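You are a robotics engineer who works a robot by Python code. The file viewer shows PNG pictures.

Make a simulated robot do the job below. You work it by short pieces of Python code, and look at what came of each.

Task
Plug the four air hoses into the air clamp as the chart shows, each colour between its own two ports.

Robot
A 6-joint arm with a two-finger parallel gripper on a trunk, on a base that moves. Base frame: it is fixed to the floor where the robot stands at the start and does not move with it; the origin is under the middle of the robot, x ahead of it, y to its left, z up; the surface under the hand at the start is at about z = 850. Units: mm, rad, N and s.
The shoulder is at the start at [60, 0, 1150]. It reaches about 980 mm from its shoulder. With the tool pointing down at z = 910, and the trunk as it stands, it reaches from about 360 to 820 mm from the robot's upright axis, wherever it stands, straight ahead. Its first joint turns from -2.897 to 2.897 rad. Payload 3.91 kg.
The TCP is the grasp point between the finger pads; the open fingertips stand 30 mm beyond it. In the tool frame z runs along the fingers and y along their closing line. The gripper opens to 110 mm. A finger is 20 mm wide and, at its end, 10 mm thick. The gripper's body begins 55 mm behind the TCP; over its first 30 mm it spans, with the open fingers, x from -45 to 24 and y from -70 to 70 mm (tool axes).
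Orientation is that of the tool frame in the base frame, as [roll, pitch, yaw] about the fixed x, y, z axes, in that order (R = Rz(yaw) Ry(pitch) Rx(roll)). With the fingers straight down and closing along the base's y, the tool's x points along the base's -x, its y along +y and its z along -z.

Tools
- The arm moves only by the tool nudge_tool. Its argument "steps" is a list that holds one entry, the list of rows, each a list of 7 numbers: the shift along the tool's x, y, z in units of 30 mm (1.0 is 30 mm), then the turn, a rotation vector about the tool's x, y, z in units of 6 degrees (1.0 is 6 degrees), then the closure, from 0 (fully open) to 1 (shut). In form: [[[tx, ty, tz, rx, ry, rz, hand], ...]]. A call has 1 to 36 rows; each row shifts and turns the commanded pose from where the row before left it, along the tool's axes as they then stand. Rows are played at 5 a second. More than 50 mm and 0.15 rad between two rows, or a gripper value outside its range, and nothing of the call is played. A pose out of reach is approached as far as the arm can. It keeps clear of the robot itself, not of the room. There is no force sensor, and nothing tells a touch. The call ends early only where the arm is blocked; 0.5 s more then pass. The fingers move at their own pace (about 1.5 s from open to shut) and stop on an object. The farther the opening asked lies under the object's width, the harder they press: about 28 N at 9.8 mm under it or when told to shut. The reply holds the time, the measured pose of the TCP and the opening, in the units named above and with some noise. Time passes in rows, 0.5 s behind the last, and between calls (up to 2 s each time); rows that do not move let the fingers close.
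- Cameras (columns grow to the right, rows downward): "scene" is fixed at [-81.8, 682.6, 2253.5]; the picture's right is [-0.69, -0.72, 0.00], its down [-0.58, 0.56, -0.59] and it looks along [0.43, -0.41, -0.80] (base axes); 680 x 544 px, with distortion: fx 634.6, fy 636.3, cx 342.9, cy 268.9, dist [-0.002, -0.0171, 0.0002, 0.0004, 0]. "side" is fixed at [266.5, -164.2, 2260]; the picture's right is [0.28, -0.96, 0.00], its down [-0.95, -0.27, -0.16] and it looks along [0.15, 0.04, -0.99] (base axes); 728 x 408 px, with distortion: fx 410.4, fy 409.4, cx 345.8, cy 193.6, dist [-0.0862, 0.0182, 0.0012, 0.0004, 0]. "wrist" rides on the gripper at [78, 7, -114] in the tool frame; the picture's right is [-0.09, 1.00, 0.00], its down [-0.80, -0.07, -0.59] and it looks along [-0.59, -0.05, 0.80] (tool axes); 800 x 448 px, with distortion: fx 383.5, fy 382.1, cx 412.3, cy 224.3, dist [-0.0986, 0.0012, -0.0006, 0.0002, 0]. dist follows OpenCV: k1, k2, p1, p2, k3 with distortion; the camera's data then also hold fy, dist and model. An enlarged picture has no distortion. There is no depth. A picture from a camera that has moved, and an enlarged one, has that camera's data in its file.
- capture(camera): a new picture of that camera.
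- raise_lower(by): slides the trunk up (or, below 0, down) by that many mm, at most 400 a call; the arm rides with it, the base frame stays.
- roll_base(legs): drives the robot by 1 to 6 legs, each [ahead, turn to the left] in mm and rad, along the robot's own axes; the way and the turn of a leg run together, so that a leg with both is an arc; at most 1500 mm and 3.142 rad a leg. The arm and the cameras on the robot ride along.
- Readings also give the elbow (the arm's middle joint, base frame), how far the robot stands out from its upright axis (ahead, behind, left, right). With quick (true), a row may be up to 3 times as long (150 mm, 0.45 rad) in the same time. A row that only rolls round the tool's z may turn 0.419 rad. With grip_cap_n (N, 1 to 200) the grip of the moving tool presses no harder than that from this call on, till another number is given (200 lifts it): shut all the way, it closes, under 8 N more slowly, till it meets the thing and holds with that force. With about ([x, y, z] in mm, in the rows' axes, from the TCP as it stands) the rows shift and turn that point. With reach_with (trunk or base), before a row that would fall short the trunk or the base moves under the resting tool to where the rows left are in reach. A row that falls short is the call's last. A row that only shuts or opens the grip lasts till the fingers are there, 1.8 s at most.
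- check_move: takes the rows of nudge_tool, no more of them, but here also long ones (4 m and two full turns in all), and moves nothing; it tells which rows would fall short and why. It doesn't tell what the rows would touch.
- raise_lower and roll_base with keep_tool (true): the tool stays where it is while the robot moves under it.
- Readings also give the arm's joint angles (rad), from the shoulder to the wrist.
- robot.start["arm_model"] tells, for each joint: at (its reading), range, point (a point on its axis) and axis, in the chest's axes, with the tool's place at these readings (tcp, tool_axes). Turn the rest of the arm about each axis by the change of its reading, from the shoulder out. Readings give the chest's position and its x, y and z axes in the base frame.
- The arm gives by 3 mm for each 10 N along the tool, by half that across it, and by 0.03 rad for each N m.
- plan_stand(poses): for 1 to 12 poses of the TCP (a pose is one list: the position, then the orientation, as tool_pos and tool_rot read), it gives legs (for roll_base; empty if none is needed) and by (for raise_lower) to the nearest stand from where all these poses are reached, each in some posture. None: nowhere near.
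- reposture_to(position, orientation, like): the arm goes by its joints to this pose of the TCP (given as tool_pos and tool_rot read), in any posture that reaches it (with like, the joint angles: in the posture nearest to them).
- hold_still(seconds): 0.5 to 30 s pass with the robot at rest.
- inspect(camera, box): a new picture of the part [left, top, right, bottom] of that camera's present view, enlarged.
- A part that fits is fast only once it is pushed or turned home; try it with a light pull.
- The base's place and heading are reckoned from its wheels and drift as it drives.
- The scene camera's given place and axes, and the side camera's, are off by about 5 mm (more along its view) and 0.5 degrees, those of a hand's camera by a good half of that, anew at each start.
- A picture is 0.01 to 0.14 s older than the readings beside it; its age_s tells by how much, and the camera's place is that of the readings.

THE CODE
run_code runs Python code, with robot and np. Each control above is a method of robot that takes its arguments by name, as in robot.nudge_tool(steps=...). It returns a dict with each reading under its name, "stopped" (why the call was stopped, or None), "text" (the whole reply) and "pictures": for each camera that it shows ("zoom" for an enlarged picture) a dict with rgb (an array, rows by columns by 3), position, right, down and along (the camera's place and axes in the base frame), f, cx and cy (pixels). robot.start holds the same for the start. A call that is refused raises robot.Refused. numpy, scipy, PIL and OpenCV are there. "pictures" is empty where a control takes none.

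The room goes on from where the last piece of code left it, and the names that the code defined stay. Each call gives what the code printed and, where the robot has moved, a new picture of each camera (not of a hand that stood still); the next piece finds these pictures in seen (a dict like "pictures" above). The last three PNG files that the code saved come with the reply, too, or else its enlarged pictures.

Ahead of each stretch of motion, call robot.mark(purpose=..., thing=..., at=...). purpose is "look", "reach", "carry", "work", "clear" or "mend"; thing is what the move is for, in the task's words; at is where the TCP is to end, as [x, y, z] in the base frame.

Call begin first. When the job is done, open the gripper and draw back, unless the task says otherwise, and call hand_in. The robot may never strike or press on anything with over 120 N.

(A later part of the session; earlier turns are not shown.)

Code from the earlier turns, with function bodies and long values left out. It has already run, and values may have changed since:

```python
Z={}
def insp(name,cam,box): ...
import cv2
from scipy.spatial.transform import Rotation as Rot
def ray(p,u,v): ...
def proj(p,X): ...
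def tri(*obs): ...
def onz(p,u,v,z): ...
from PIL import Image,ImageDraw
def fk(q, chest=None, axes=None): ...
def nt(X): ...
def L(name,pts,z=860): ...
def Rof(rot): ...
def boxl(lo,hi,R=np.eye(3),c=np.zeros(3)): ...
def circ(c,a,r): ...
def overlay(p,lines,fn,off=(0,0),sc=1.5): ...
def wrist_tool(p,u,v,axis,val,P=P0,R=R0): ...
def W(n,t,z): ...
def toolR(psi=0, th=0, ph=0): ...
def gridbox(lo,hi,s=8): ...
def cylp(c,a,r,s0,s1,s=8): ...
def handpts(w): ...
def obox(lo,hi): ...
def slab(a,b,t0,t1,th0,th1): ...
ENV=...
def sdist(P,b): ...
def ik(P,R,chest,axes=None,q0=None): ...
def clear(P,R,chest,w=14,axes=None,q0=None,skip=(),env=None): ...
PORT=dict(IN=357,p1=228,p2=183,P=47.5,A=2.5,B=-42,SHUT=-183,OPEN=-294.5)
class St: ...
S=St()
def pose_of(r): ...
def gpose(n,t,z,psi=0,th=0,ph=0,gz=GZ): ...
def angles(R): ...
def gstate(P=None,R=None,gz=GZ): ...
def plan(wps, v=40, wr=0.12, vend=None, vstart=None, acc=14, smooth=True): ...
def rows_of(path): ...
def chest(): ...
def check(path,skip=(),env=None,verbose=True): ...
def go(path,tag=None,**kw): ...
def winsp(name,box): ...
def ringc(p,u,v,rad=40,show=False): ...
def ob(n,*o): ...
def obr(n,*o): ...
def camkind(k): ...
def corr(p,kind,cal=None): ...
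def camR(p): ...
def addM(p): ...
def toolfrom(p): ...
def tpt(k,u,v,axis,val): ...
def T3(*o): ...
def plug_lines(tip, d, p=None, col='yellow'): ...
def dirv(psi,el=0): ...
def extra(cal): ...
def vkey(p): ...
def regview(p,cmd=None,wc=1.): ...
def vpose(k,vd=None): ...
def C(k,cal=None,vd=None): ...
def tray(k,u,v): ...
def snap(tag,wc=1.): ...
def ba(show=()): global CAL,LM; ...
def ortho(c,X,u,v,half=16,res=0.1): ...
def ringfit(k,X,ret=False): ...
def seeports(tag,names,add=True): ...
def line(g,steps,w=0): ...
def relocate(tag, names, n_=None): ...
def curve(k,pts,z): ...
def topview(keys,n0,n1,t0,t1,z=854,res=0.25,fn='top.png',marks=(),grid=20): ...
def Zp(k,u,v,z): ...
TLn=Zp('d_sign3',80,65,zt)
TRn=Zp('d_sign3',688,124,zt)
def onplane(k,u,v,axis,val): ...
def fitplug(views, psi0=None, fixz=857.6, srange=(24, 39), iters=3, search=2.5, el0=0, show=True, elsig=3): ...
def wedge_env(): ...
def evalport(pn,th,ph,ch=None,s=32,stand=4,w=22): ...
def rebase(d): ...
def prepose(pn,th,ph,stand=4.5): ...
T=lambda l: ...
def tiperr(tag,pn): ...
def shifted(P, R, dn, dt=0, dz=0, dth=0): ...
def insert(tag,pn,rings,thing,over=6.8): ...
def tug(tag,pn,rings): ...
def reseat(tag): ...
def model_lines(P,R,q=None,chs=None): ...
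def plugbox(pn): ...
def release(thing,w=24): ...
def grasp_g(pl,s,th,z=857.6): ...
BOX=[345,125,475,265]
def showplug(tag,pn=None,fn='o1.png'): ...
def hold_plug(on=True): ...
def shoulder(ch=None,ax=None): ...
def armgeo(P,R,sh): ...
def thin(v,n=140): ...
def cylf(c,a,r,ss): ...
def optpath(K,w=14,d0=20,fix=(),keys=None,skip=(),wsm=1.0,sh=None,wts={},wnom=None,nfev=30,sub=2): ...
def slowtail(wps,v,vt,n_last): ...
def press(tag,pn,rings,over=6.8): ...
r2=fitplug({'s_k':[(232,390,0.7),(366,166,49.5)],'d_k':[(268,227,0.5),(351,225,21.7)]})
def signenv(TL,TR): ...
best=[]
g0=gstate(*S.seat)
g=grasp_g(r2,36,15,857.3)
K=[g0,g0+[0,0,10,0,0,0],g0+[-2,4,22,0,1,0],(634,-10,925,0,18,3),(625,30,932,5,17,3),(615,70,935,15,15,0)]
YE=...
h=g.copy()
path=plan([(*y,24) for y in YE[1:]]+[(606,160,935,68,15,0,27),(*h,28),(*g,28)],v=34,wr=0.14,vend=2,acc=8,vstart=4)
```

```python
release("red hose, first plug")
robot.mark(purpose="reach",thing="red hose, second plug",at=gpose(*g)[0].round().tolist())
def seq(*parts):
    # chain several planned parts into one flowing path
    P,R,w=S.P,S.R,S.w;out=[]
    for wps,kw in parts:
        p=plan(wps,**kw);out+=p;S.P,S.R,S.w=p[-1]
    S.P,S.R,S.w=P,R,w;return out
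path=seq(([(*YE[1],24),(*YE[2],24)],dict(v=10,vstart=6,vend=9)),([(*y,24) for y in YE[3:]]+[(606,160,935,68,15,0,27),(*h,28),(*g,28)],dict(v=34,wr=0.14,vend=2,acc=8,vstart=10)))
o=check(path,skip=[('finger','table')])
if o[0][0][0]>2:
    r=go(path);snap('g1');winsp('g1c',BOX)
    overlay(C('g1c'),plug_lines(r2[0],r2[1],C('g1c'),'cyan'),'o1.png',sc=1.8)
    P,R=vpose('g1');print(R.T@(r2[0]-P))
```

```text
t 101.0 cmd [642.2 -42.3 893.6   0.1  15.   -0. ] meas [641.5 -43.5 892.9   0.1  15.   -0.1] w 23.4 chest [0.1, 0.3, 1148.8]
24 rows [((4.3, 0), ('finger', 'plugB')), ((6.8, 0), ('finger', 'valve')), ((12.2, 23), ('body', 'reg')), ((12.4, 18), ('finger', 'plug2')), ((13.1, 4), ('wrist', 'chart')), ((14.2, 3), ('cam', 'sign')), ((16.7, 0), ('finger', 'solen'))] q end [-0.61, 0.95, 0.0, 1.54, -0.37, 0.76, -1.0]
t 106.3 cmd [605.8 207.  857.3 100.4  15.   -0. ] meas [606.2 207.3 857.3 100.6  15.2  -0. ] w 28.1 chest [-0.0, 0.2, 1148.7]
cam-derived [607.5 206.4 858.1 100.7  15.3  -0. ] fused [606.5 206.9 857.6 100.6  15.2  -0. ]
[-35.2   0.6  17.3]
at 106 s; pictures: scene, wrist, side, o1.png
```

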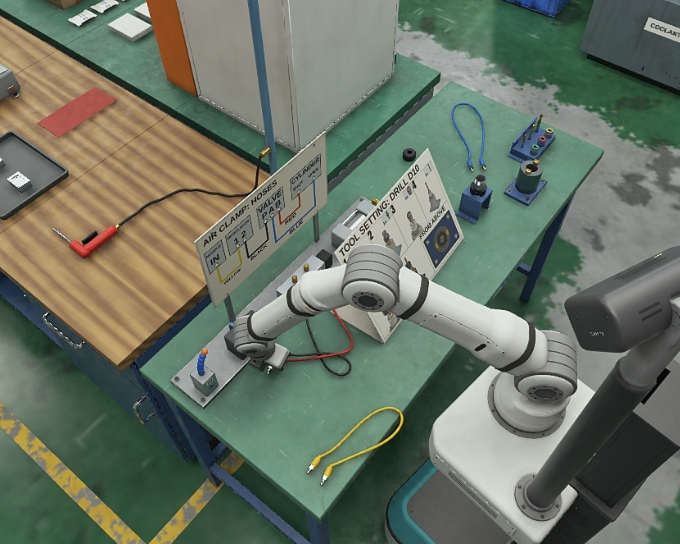

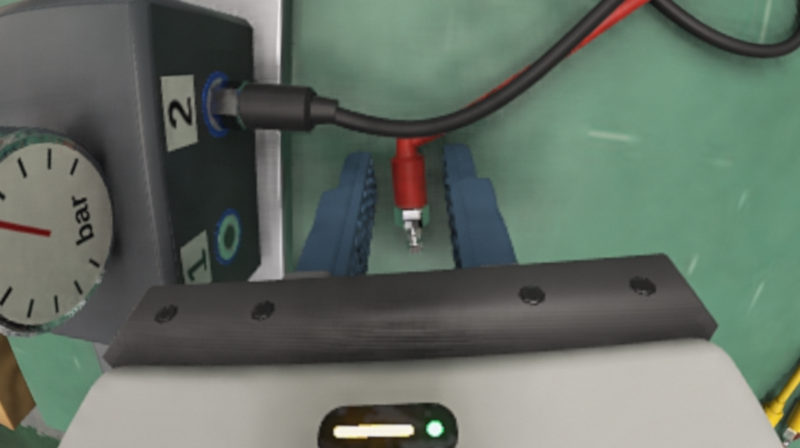

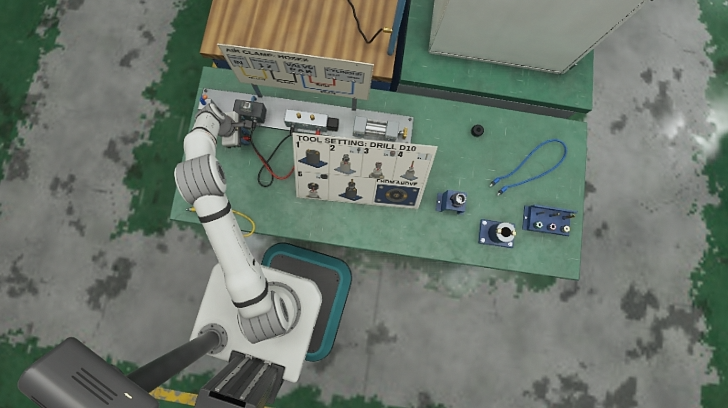

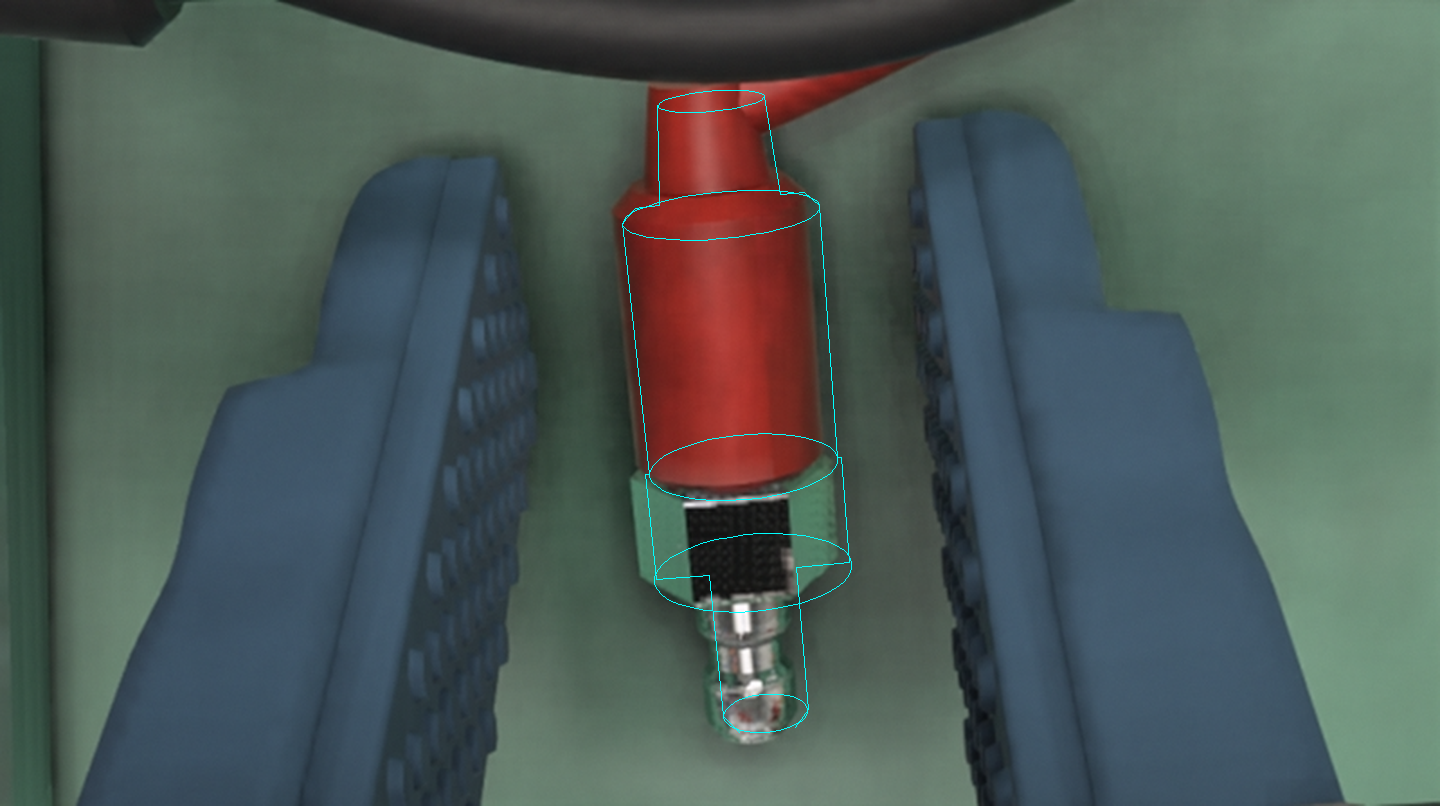

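```python
go([(S.P,S.R,0)]);snap('g2')
P,R=vpose('g2');dT=R.T@dirv(gstate(P,R)[3],0);tipT=R.T@(r2[0]-P);tipT[1]=0;tipT+=R.T@np.array([0,0,857.3-r2[0][2]]);print(tipT,dT)
showplug('g2');hold_plug()
gS=prepose('SHUT',15,17,3.8);print(gS)
K=[(600,110,950,8,15,0),(602,80,942,2,18,2),(604,52,934,-4,21,4),(608,22,924,-8,23,6),(612,-10,920,-12,23,8),(614,-42,918,-14,23,10),(616,-75,914,-14,22,12),(618,-105,904,-12,21,14),(620,-135,897,-8,19,16),(623,-160,894,-4,17,17),gS]
YS=optpath(K,keys=['sign','rib1','chart','valve','solen','btn1','btn2','plugP','plugB','rail','cyl'],wts={('plug','valve'):0.6,('plug','cyl'):0.6},nfev=40)
```

```text
t 107.1 cmd [605.8 207.  857.3 100.4  15.   -0. ] meas [605.  205.9 858.  100.6  15.2  -0.1] w 12.3 chest [-0.0, 0.3, 1148.7]
cam-derived [606.2 206.  856.6 100.7  15.3  -0. ] fused [605.7 206.3 857.3 100.6  15.2  -0. ]
[-35.4   0.   16.4] [-1.  -0.  -0.3]
[ 625.2 -182.4  892.3    0.1   15.    17. ]
[600. 110. 950.   8.  15.   0.] [(51.8, 'plug', 'valve'), (57.6, 'wrist', 'chart'), (60.7, 'finger', 'valve')] 613
[604.4  80.1 948.2  -1.8  15.3   3.8] [(31.4, 'plug', 'valve'), (46.5, 'plug', 'plugP'), (46.5, 'finger', 'plugP')] 615
[608.8  49.7 946.2 -11.   15.6   7.3] [(26.9, 'plug', 'valve'), (38.5, 'plug', 'plugP'), (39.5, 'finger', 'plugP')] 620
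[612.9  18.4 943.5 -18.9  15.7  10.5] [(22.9, 'plug', 'valve'), (34.0, 'wrist', 'chart'), (35.4, 'finger', 'plugP')] 627
[616.6 -13.8 939.7 -25.   15.8  13.1] [(18.8, 'plug', 'valve'), (25.5, 'wrist', 'chart'), (32.3, 'cam', 'sign')] 635
[619.6 -46.4 934.  -28.6  15.9  14.8] [(14.2, 'plug', 'valve'), (17.8, 'cam', 'sign'), (19.4, 'wrist', 'chart')] 643
[620.9 -78.3 925.5 -28.7  16.   15.5] [(16.7, 'plug', 'rib1'), (17.5, 'wrist', 'chart'), (18.1, 'finger', 'rib1')] 647
[ 617.5 -107.4  914.2  -25.6   17.    16. ] [(18.2, 'wrist', 'chart'), (21.1, 'cam', 'sign'), (21.9, 'plug', 'solen')] 649
[ 614.3 -133.7  902.6  -19.7   18.4   16.9] [(18.0, 'wrist', 'chart'), (21.2, 'plug', 'cyl'), (21.4, 'cam', 'sign')] 652
[ 616.2 -158.2  894.2  -11.1   18.7   17.6] [(13.3, 'plug', 'cyl'), (19.5, 'cam', 'sign'), (19.5, 'wrist', 'chart')] 651
[ 625.2 -182.4  892.3    0.1   15.    17. ] [(4.1, 'plug', 'cyl'), (9.2, 'cam', 'sign'), (19.7, 'finger', 'cyl')] 636
at 107 s; pictures: scene, wrist, side, o1.png
```

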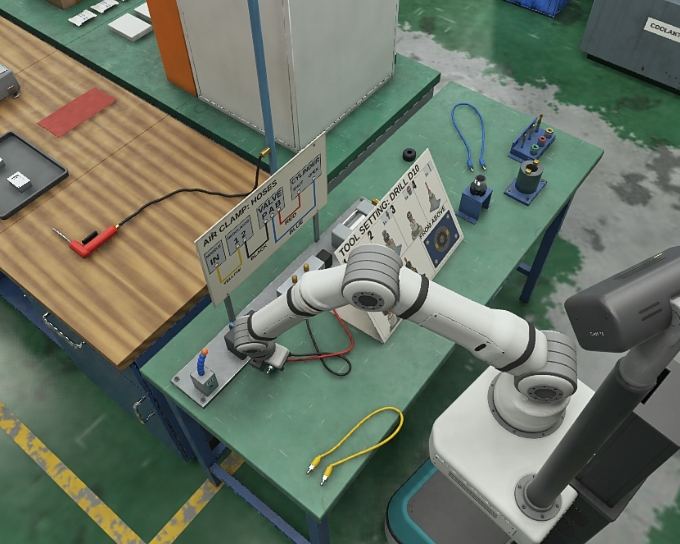

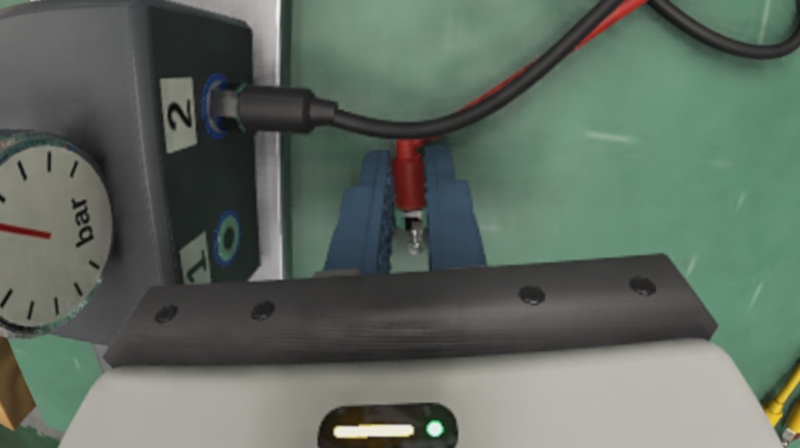

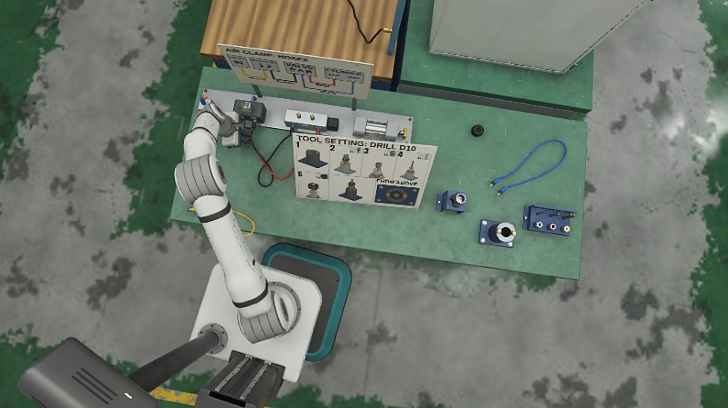

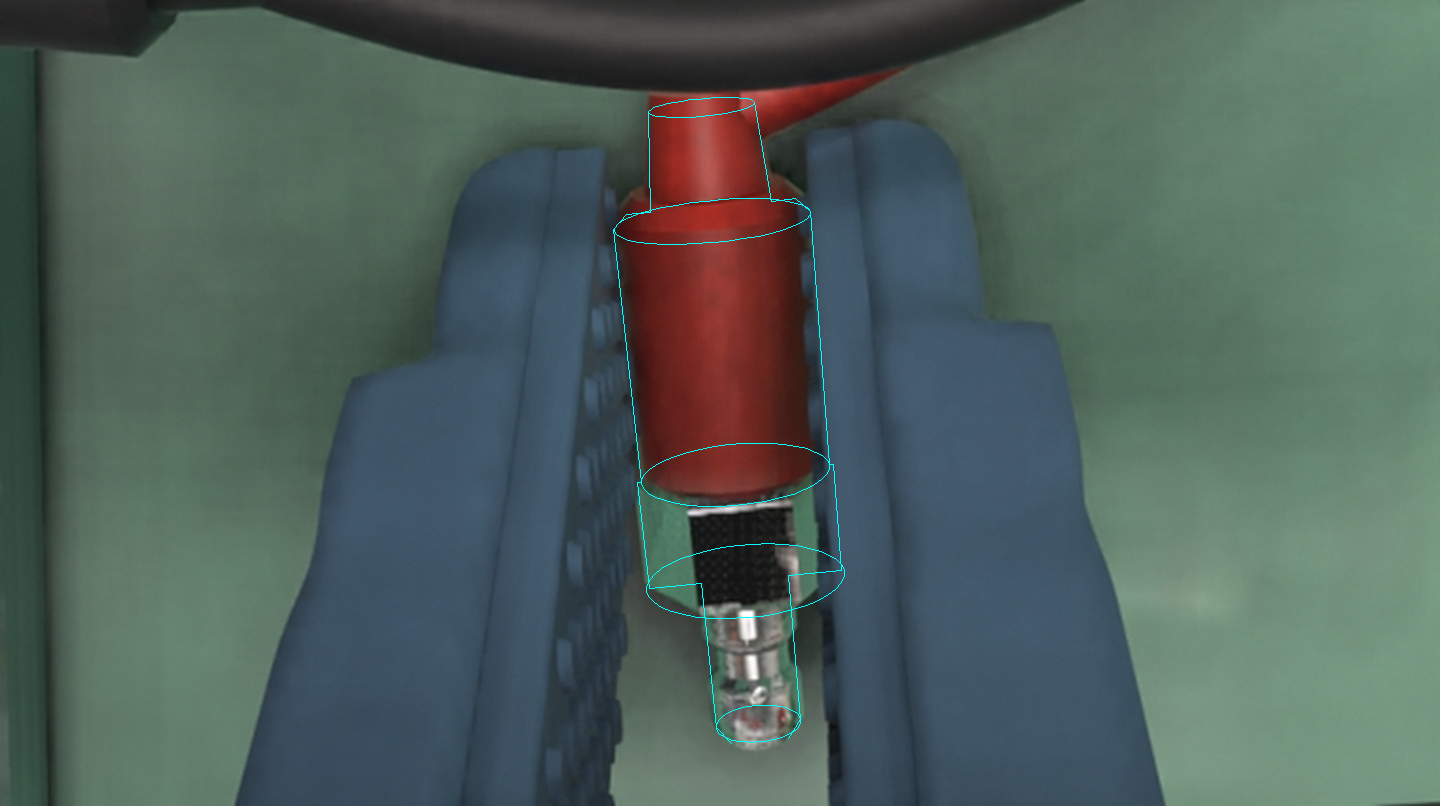

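```python
tipT=np.array([-35.0,0,16.8]);hold_plug();gS=prepose('SHUT',15,17,3.8);YS[-1]=gS
robot.mark(purpose="carry",thing="red hose to cylinder port SHUT",at=gpose(gS[0]+17,*gS[1:])[0].round().tolist())
path=plan([(596,226,885,92,15,0,0),(585,205,940,58,15,0,0),(596,125,955,14,15,0,0)]+[(*y,0) for y in YS[1:5]],v=28,wr=0.14,acc=6,vend=6,vstart=8)
check(path[1:],skip=[('finger','table'),('plug','table')])
r=go(path);snap('g3');insp('s_w','scene',[255,250,395,390])
```

```text
20 rows [((19.0, 19), ('plug', 'valve')), ((24.4, 19), ('wrist', 'chart')), ((28.6, 0), ('body', 'gauge')), ((28.6, 0), ('finger', 'plug2')), ((29.6, 0), ('body', 'reg')), ((30.5, 0), ('plug', 'plug2')), ((32.3, 19), ('cam', 'sign'))] q end [-0.16, 0.88, 0.0, 1.41, -0.08, 1.2, 0.53]
t 111.7 cmd [616.6 -13.8 939.7 -25.   15.8  13.1] meas [618.  -14.6 939.8 -24.9  15.5  13.2] w 12.3 chest [-0.0, -0.0, 1148.7]
cam-derived [616.6 -13.3 940.6 -25.   15.7  13.3] fused [617.1 -13.9 940.  -25.   15.7  13.2]
at 112 s; pictures: scene, wrist, side, 279_zoom.png
```

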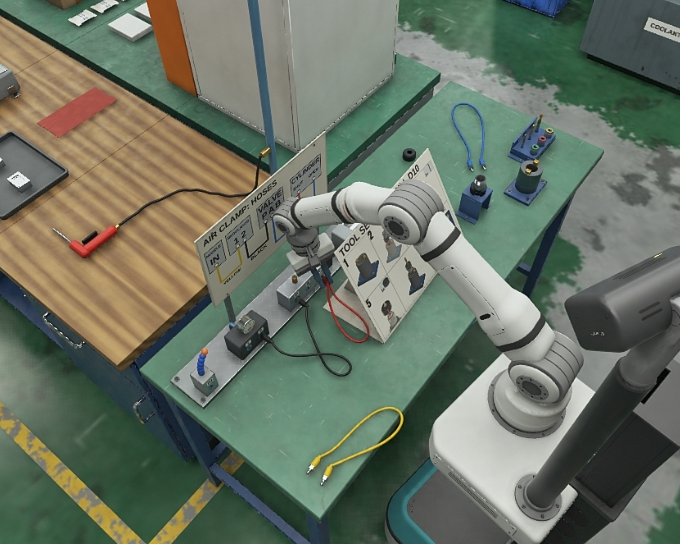

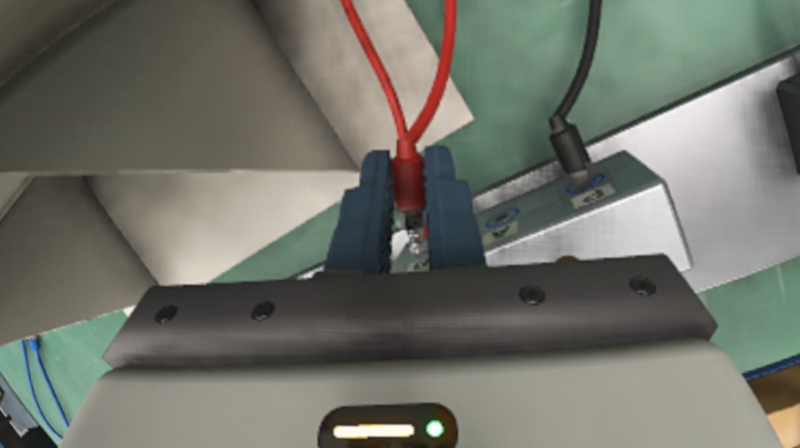

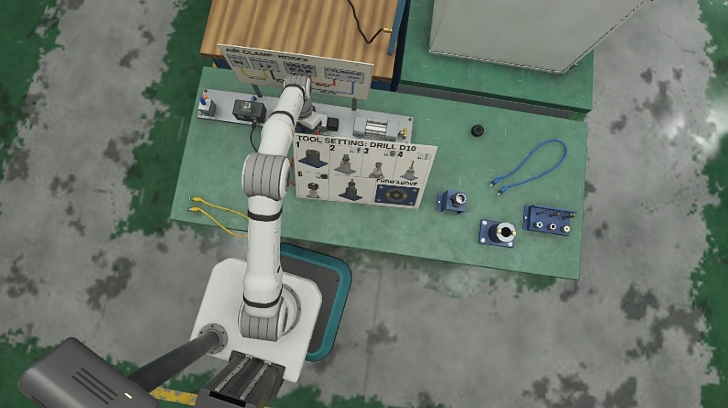

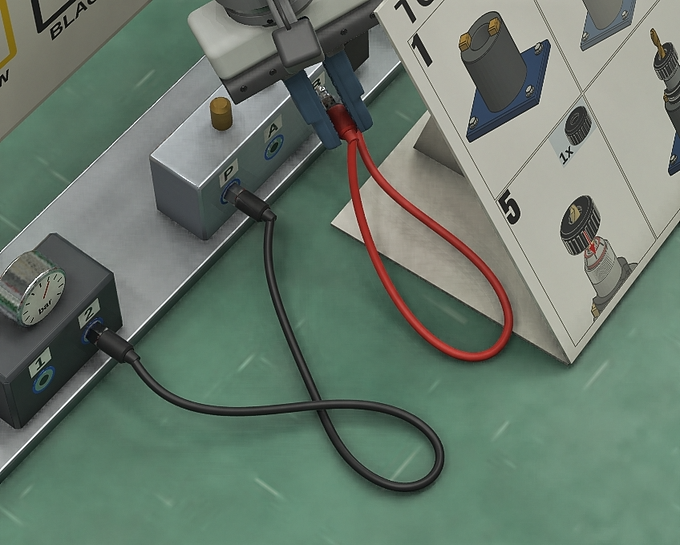

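```python
def signcheck(show=False):
    p=insp('sc_a','side',[400,135,445,165]);p2=insp('sc_b','scene',[310,290,345,320]);p3=insp('sc_c','scene',[415,138,450,168])
    if 'sc_ref' not in Z:Z['sc_ref']=(p,p2,p3)
    out=[]
    for a,b,X in zip(Z['sc_ref'],(p,p2,p3),(W(*TRn),W(613,7,853),W(*TRn))):
        k='sc_tmp';Z[k]=a;c=C(k);uv=proj(c,X)[0].round().astype(int);h=45
        T_=a['rgb'][max(0,uv[1]-h):uv[1]+h,max(0,uv[0]-h):uv[0]+h];m=cv2.matchTemplate(b['rgb'],T_,cv2.TM_CCOEFF_NORMED);j=np.unravel_index(m.argmax(),m.shape)
        d=np.array([j[1]-max(0,uv[0]-h),j[0]-max(0,uv[1]-h)]);out.append((nt(onz(c,*(uv+d),X[2])-onz(c,*uv,X[2]))[:2].round(1).tolist(),round(float(m.max()),2)))
    print('sign shift',out)
signcheck()
path=plan([(*y,0) for y in YS[5:8]],v=14,wr=0.1,acc=6,vend=6,vstart=8)
check(path,skip=[('finger','table'),('plug','table')])
r=go(path);snap('g4');signcheck();insp('s_w','scene',[285,240,405,370])
```

```text
sign shift [([0.0, 0.0], 1.0), ([0.0, 0.0], 1.0), ([0.0, 0.0], 1.0)]
8 rows [((13.9, 2), ('plug', 'valve')), ((16.4, 2), ('cam', 'sign')), ((16.4, 4), ('plug', 'rib1')), ((16.4, 4), ('wrist', 'chart')), ((17.4, 3), ('finger', 'rib1')), ((19.0, 5), ('plug', 'solen')), ((19.7, 3), ('finger', 'plugB'))] q end [-0.03, 0.96, 0.0, 1.34, -0.17, 1.22, 0.46]
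t 113.8 cmd [ 617.5 -107.4  914.2  -25.6   17.    16. ] meas [ 617.  -107.9  915.   -25.5   16.6   16. ] w 12.3 chest [0.1, 0.3, 1148.8]
cam-derived [ 616.8 -107.9  915.6  -25.6   16.7   16. ] fused [ 617.1 -107.8  914.9  -25.6   16.8   16. ]
sign shift [([0.0, 0.0], 1.0), ([0.0, 0.0], 1.0), ([0.0, 0.0], 1.0)]
at 114 s; pictures: scene, wrist, side, 287_zoom.png, 288_zoom.png, 289_zoom.png
```

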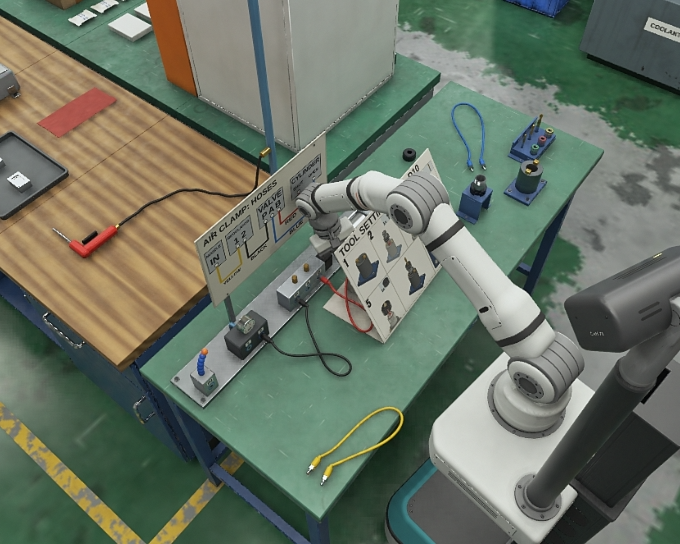

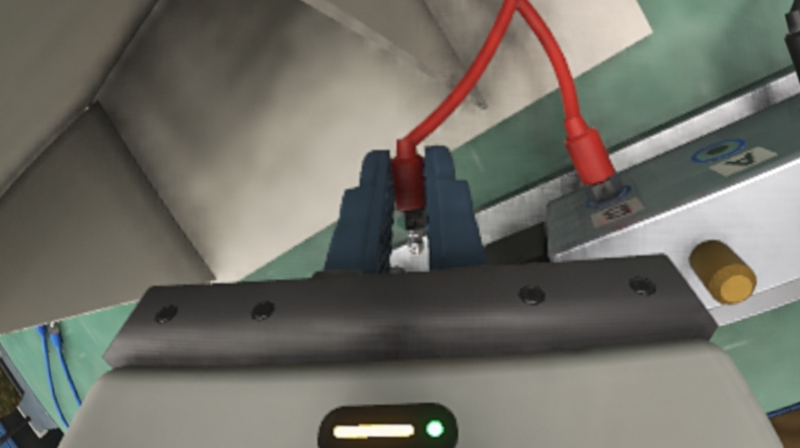

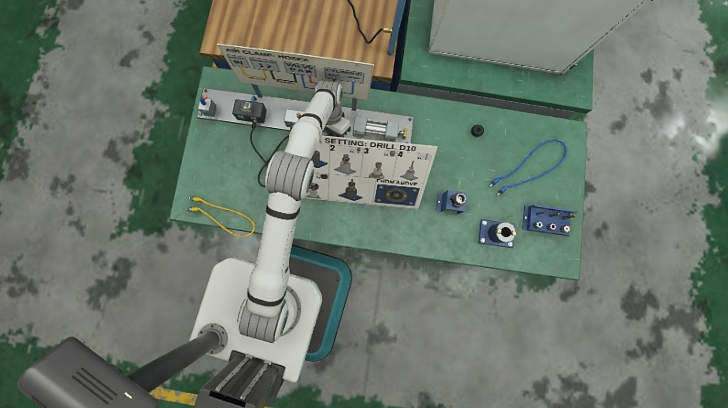

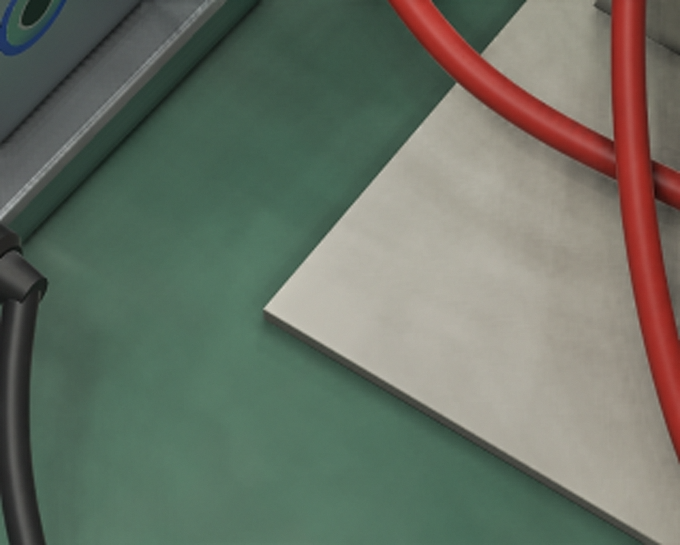

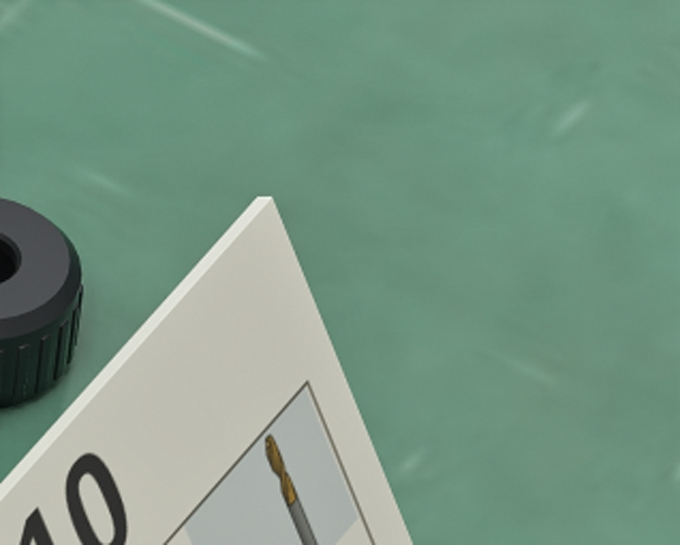

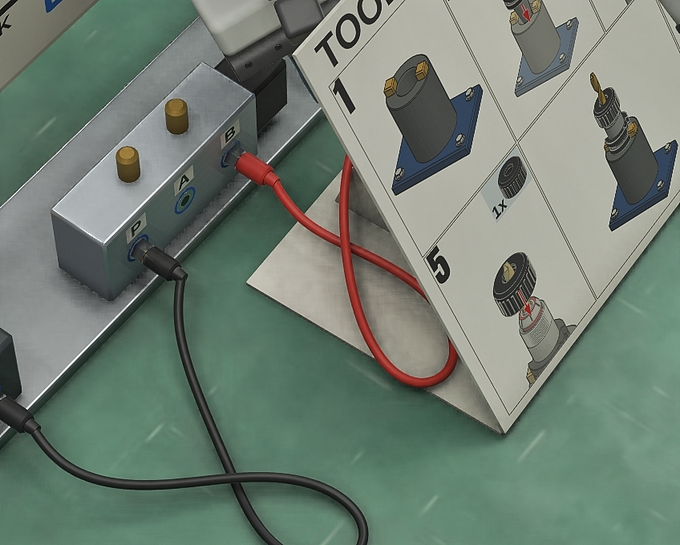

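```python
path=plan([(*y,0) for y in YS[8:]],v=12,wr=0.09,acc=5,vend=3,vstart=8)
check(path,skip=[('finger','table'),('plug','table')])
r=go(path);snap('g5');signcheck();rings=['A','SHUT','OPEN'];relocate('g5',rings);e=showplug('g5','SHUT')
Image.fromarray(insp('s_w','scene',[285,240,405,370])['rgb']).save('o2.png')
```

```text
9 rows [((4.1, 8), ('plug', 'cyl')), ((9.5, 8), ('cam', 'sign')), ((16.9, 1), ('wrist', 'chart')), ((19.2, 8), ('finger', 'cyl')), ((24.4, 8), ('plug', 'rail')), ((24.9, 0), ('finger', 'rib1')), ((27.2, 0), ('plug', 'rib1'))] q end [0.03, 0.97, 0.0, 1.41, -0.39, 1.02, 0.11]
t 116.1 cmd [ 625.7 -182.3  892.5    0.1   15.    17. ] meas [ 625.5 -181.   894.8    0.2   14.8   17.2] w 12.3 chest [-0.1, 0.3, 1148.7]
cam-derived [ 626.8 -181.6  894.1    0.4   15.    17.3] fused [ 626.  -181.6  893.8    0.2   14.9   17.2]
sign shift [([-14.7, -25.8], 0.99), ([-13.3, -26.1], 0.99), ([-14.9, -25.9], 0.99)]
rings [('SHUT', np.float64(9.1), 41), ('OPEN', np.float64(9.1), 70)] res 0.6 G [ 626.  -180.9  894.2    0.3   14.9   17.2]
tip - port (n,t,z) [-3.5  1.5  1.7] dir [100.    0.7   0.4]
at 116 s; pictures: scene, wrist, side, o1.png, o2.png
```

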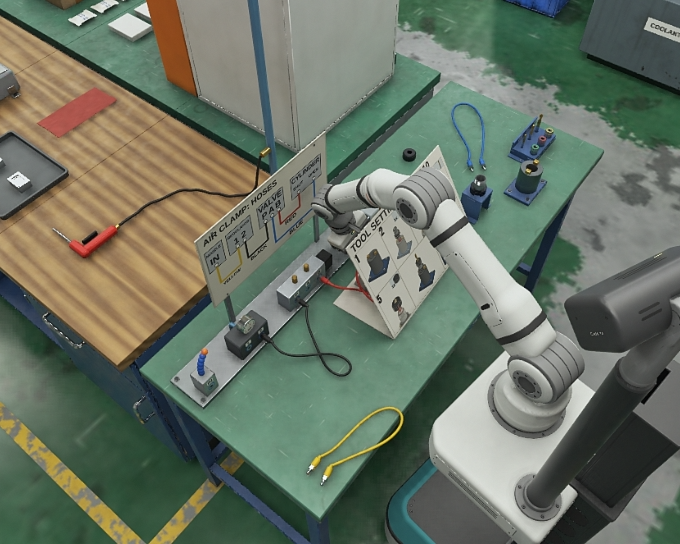

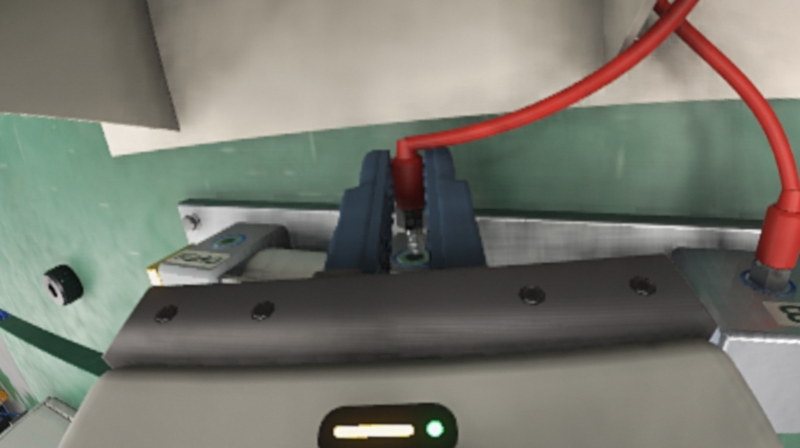

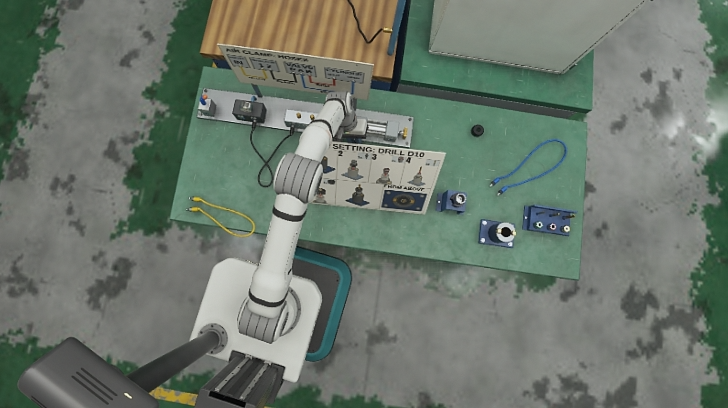

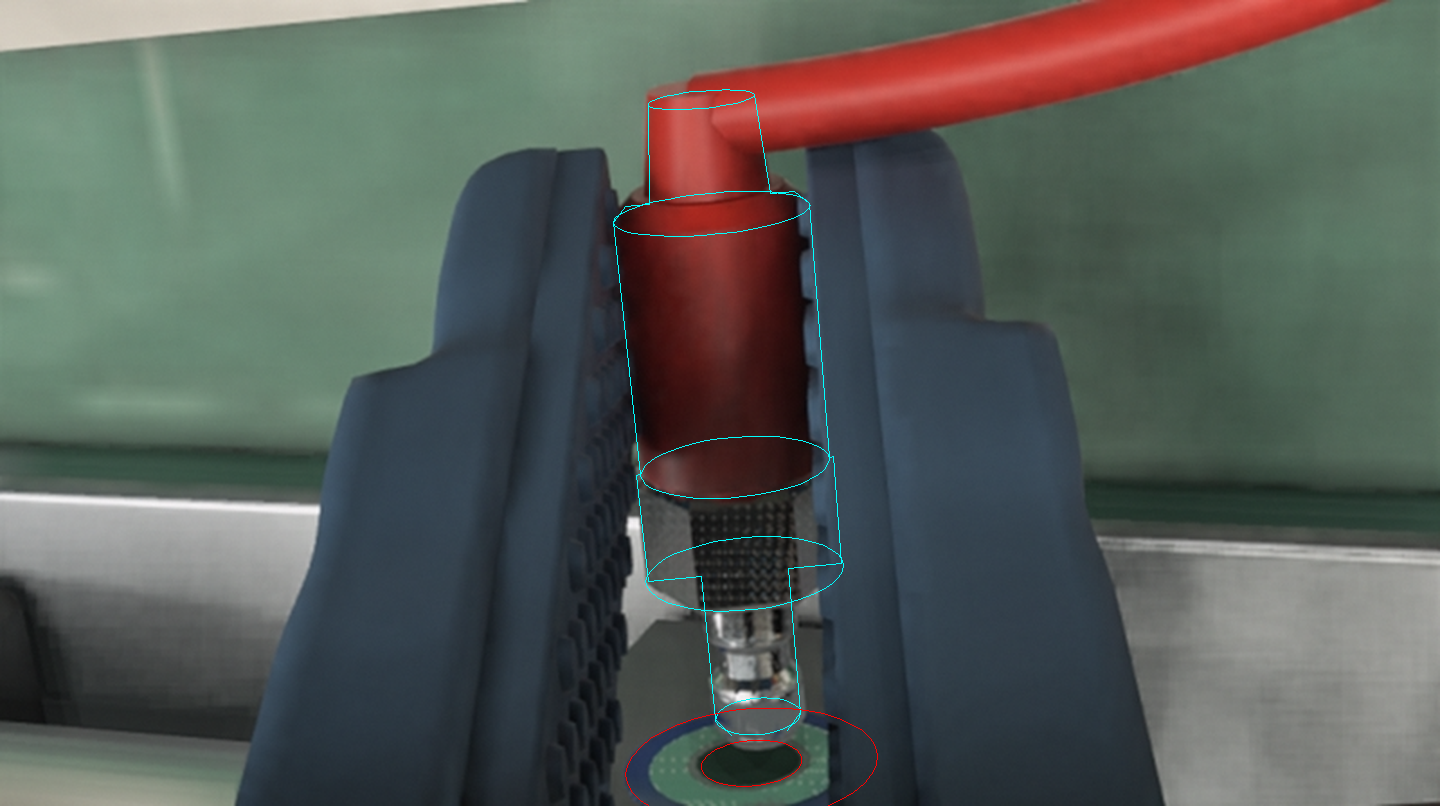

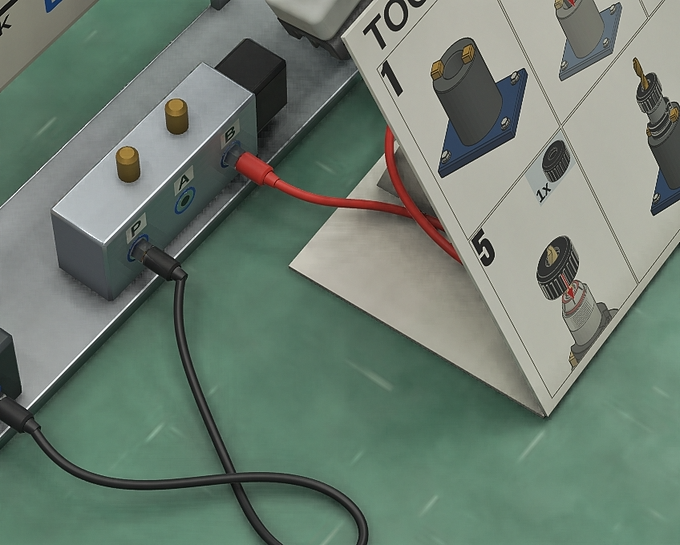

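```python
TLn=TLn+[-13.6,-26,0];TRn=TRn+[-14.8,-25.8,0];ENV.update(signenv(TLn[:2],TRn[:2]));Z.pop('sc_ref');signcheck()
def settle(tag,pn,rings):
    r=robot.hold_still(seconds=0.5);S.last=r;print('meas',gstate(*pose_of(r)),'cmd',gstate());snap(tag);relocate(tag,rings);return showplug(tag,pn)
settle('g6','SHUT',rings)
```

```text
sign shift [([0.0, 0.0], 1.0), ([0.0, 0.0], 1.0), ([0.0, 0.0], 1.0)]
meas [ 625.6 -180.9  894.5    0.2   14.8   17.2] cmd [ 625.7 -182.3  892.5    0.1   15.    17. ]
cam-derived [ 626.9 -181.5  893.7    0.4   15.    17.3] fused [ 626.1 -181.6  893.6    0.2   14.9   17.2]
rings [('SHUT', np.float64(9.09), 43), ('OPEN', np.float64(9.09), 67)] res 0.6 G [ 626.1 -180.9  893.8    0.3   14.9   17.2]
tip - port (n,t,z) [-3.4  1.5  1.4] dir [100.    0.7   0.4]
at 117 s; pictures: scene, wrist, side, o1.png
```

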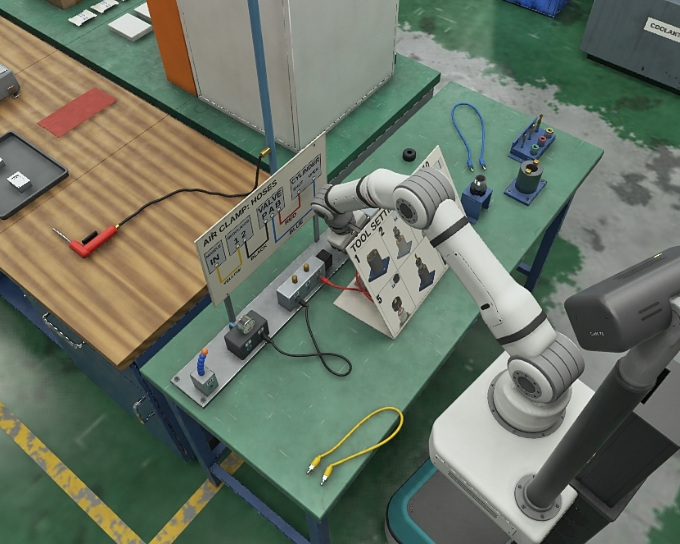

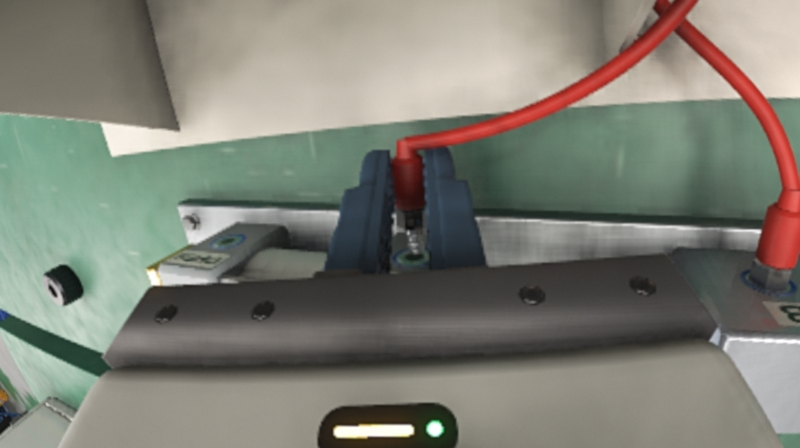

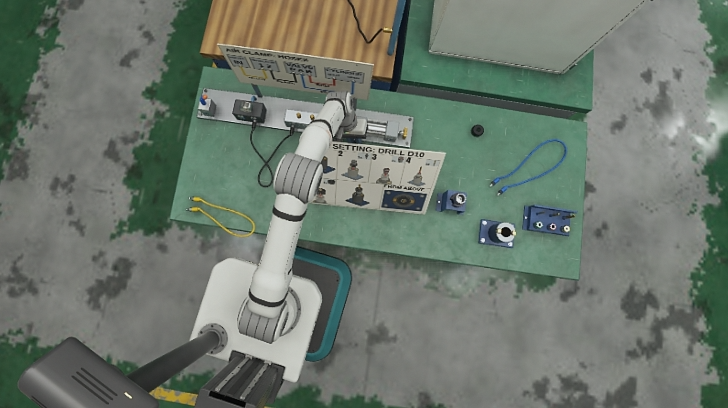

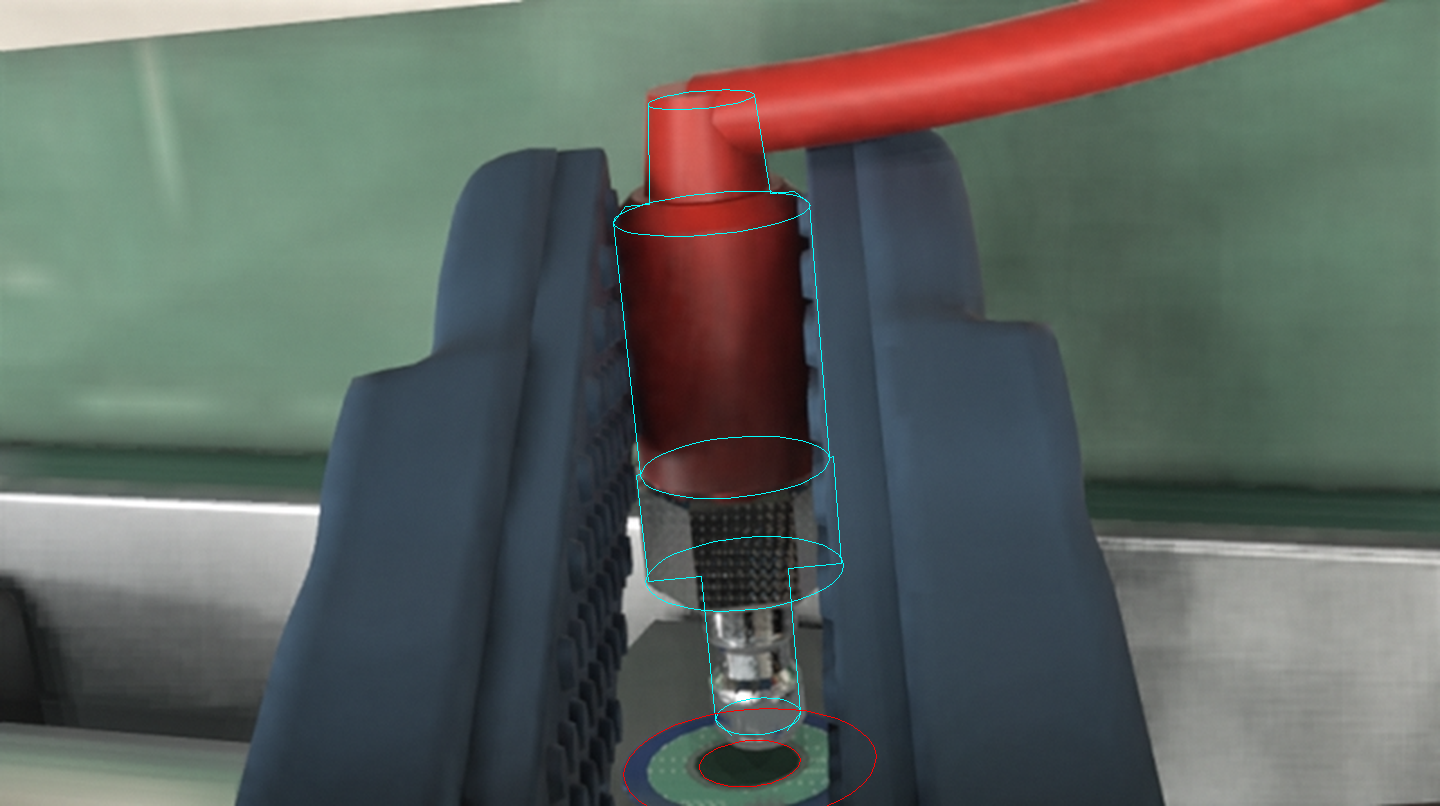

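```python
def insert(tag,pn,rings,thing,gain=(1,0.75),over=6.8):
    e=tiperr(tag,pn);e[1:]*=gain;P,R=S.P.copy(),S.R.copy();print('err',e)
    seat=13-e[0];S.seat=shifted(P,R,seat,-e[1],-e[2])
    robot.mark(purpose="work",thing=thing,at=S.seat[0].round().tolist())
    d=[max(-e[0]-4,0.5)]+list(np.arange(-e[0]-1.5,-e[0]+6.1,2.5))
    go([(*shifted(P,R,x,-e[1],-e[2]),0) for x in d])
    snap(tag+'i',0.3);relocate(tag+'i',rings);e2=tiperr(tag+'i',pn);print('after entry',e2)
    if e2[0]<3:print('LAG: stop');showplug(tag+'i',pn);return False
    press(tag,pn,rings,over);return True
insert('g6','SHUT',rings,"push red hose into cylinder port SHUT")
```

```text
err [-3.4  1.5  1. ]
t 118.0 cmd [ 635.1 -183.8  891.5    0.1   15.    17. ] meas [ 633.8 -183.9  892.     0.3   15.2   17.2] w 12.3 chest [0.4, 0.3, 1149.7]
cam-derived [ 632.9 -184.   892.8    0.4   15.2   17.1] fused [ 633.6 -184.   892.3    0.3   15.2   17.1]
rings [('SHUT', np.float64(9.1), 29), ('OPEN', np.float64(9.04), 66)] res 0.5 G [ 633.4 -182.8  892.4    0.4   15.2   17.2]
after entry [ 3.9 -0.4 -0.3]
t 119.3 cmd [ 648.9 -183.8  891.5    0.1   14.    17. ] meas [ 642.9 -183.   891.8    0.    14.6   17.1] w 12.3 chest [-0.5, -0.1, 1149.8]
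cam-derived [ 643.1 -184.8  892.7    0.3   14.7   17.1] fused [ 643.1 -183.9  892.3    0.2   14.6   17.1]
rings [('OPEN', np.float64(9.04), 68)] res 0.2 G [ 643.1 -183.2  891.5    0.2   14.6   17.1]
tip - port (n,t,z) [13.5 -0.8 -0.8] dir [100.    0.6   0.9]
at 119 s; pictures: scene, wrist, side, o1.png
```

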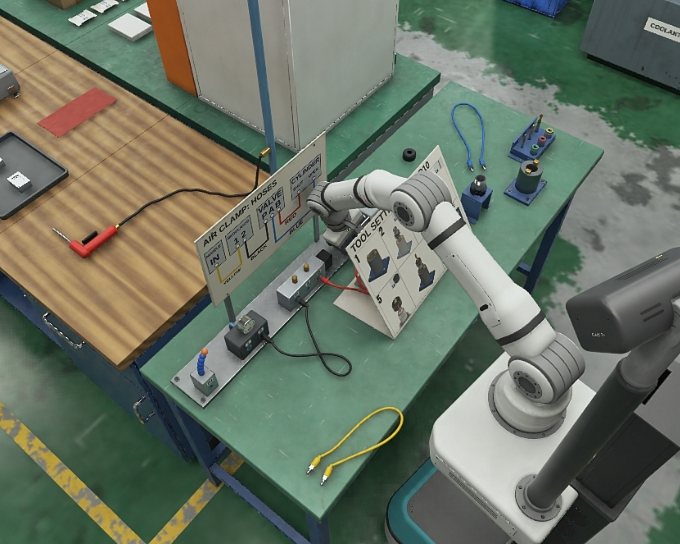

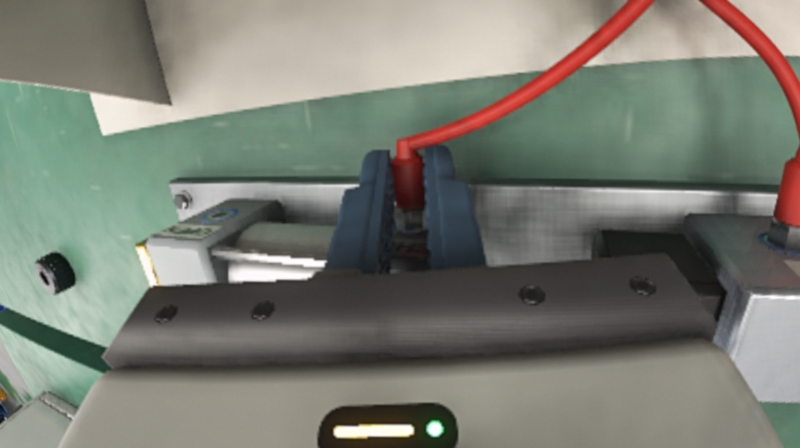

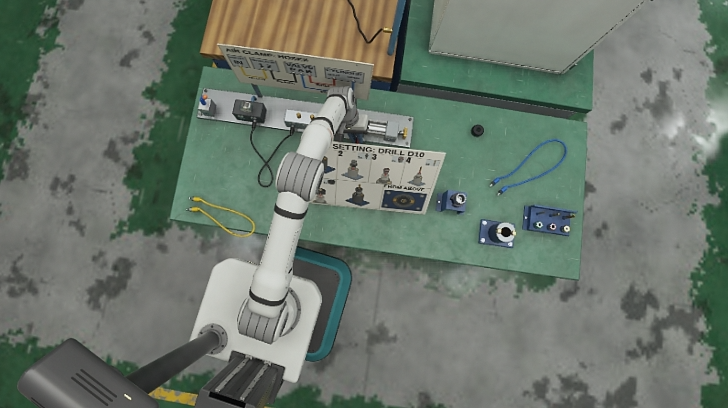

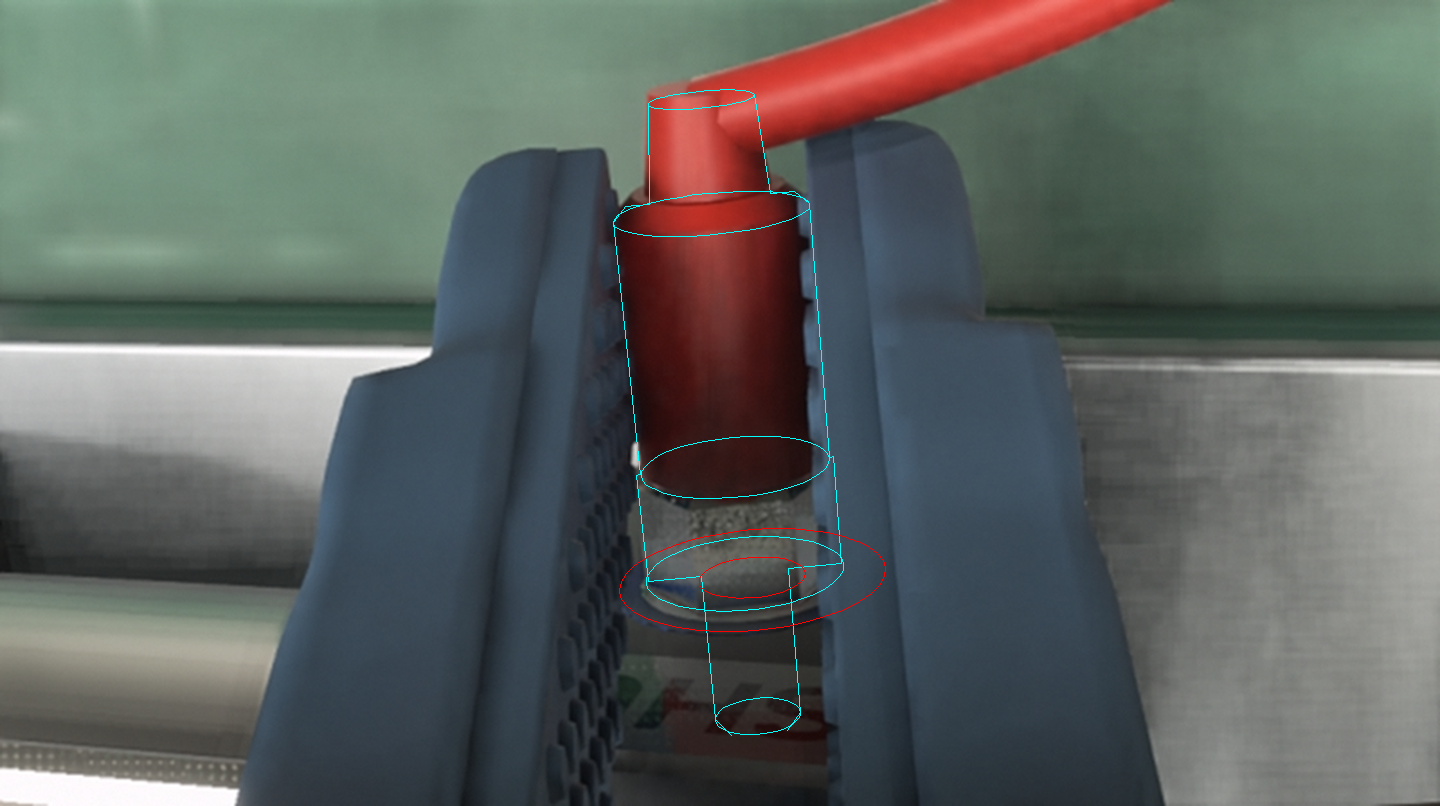

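```python
reseat('g6h');tug('g6','SHUT',['OPEN'])
for n,k in[('SHUT','g6_SHUT'),('OPEN','g6_OPEN'),('A','f3_A'),('SHUT','f3_SHUT')]:
    a=ringfit(k,LM[n]);ob(n,(k,*a[0]))
ba(list(PORT))
for n in PORT:PORT[n]=nt(LM[n])[1]
signcheck()
insp('s_k','scene',[295,450,345,490]);insp('d_k','side',[178,187,222,219])
Image.fromarray(Z['s_k']['rgb']).save('o2.png');Image.fromarray(Z['d_k']['rgb']).save('o3.png')
```

```text
reseat [ 0.9  0.6 -0. ]
t 120.2 cmd [ 639.8 -183.2  891.5    0.1   15.5   17. ] meas [ 643.  -182.9  892.1    0.3   15.    17.1] w 12.3 chest [1.6, 0.6, 1149.3]
cam-derived [ 643.5 -182.6  891.2    0.4   15.1   17.1] fused [ 643.2 -182.8  891.7    0.3   15.    17.1]
rings [('OPEN', np.float64(8.98), 68)] res 0.1 G [ 642.8 -183.   891.8    0.3   15.    17.1]
tip - port (n,t,z) [13.3 -0.6 -0.8] dir [100.    0.6   0.2]
cal [ 1.2  0.1  2.  -2.3 -1.3  0.9] cost 16.5
IN [666.6 357.3 892.1]
p1 [666.4 227.3 892.1]
p2 [666.3 182.2 892.1]
P [666.1  47.2 892.1]
A [666.    2.1 892.1]
B [665.9 -42.7 892.1]
SHUT [ 665.7 -182.9  892.1]
OPEN [ 665.4 -292.7  892.1]
outliers []
sign shift [([0.0, 0.0], 1.0), ([22.9, 21.9], 0.36), ([0.0, 0.0], 1.0)]
at 120 s; pictures: scene, wrist, side, o1.png, o2.png, o3.png
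```

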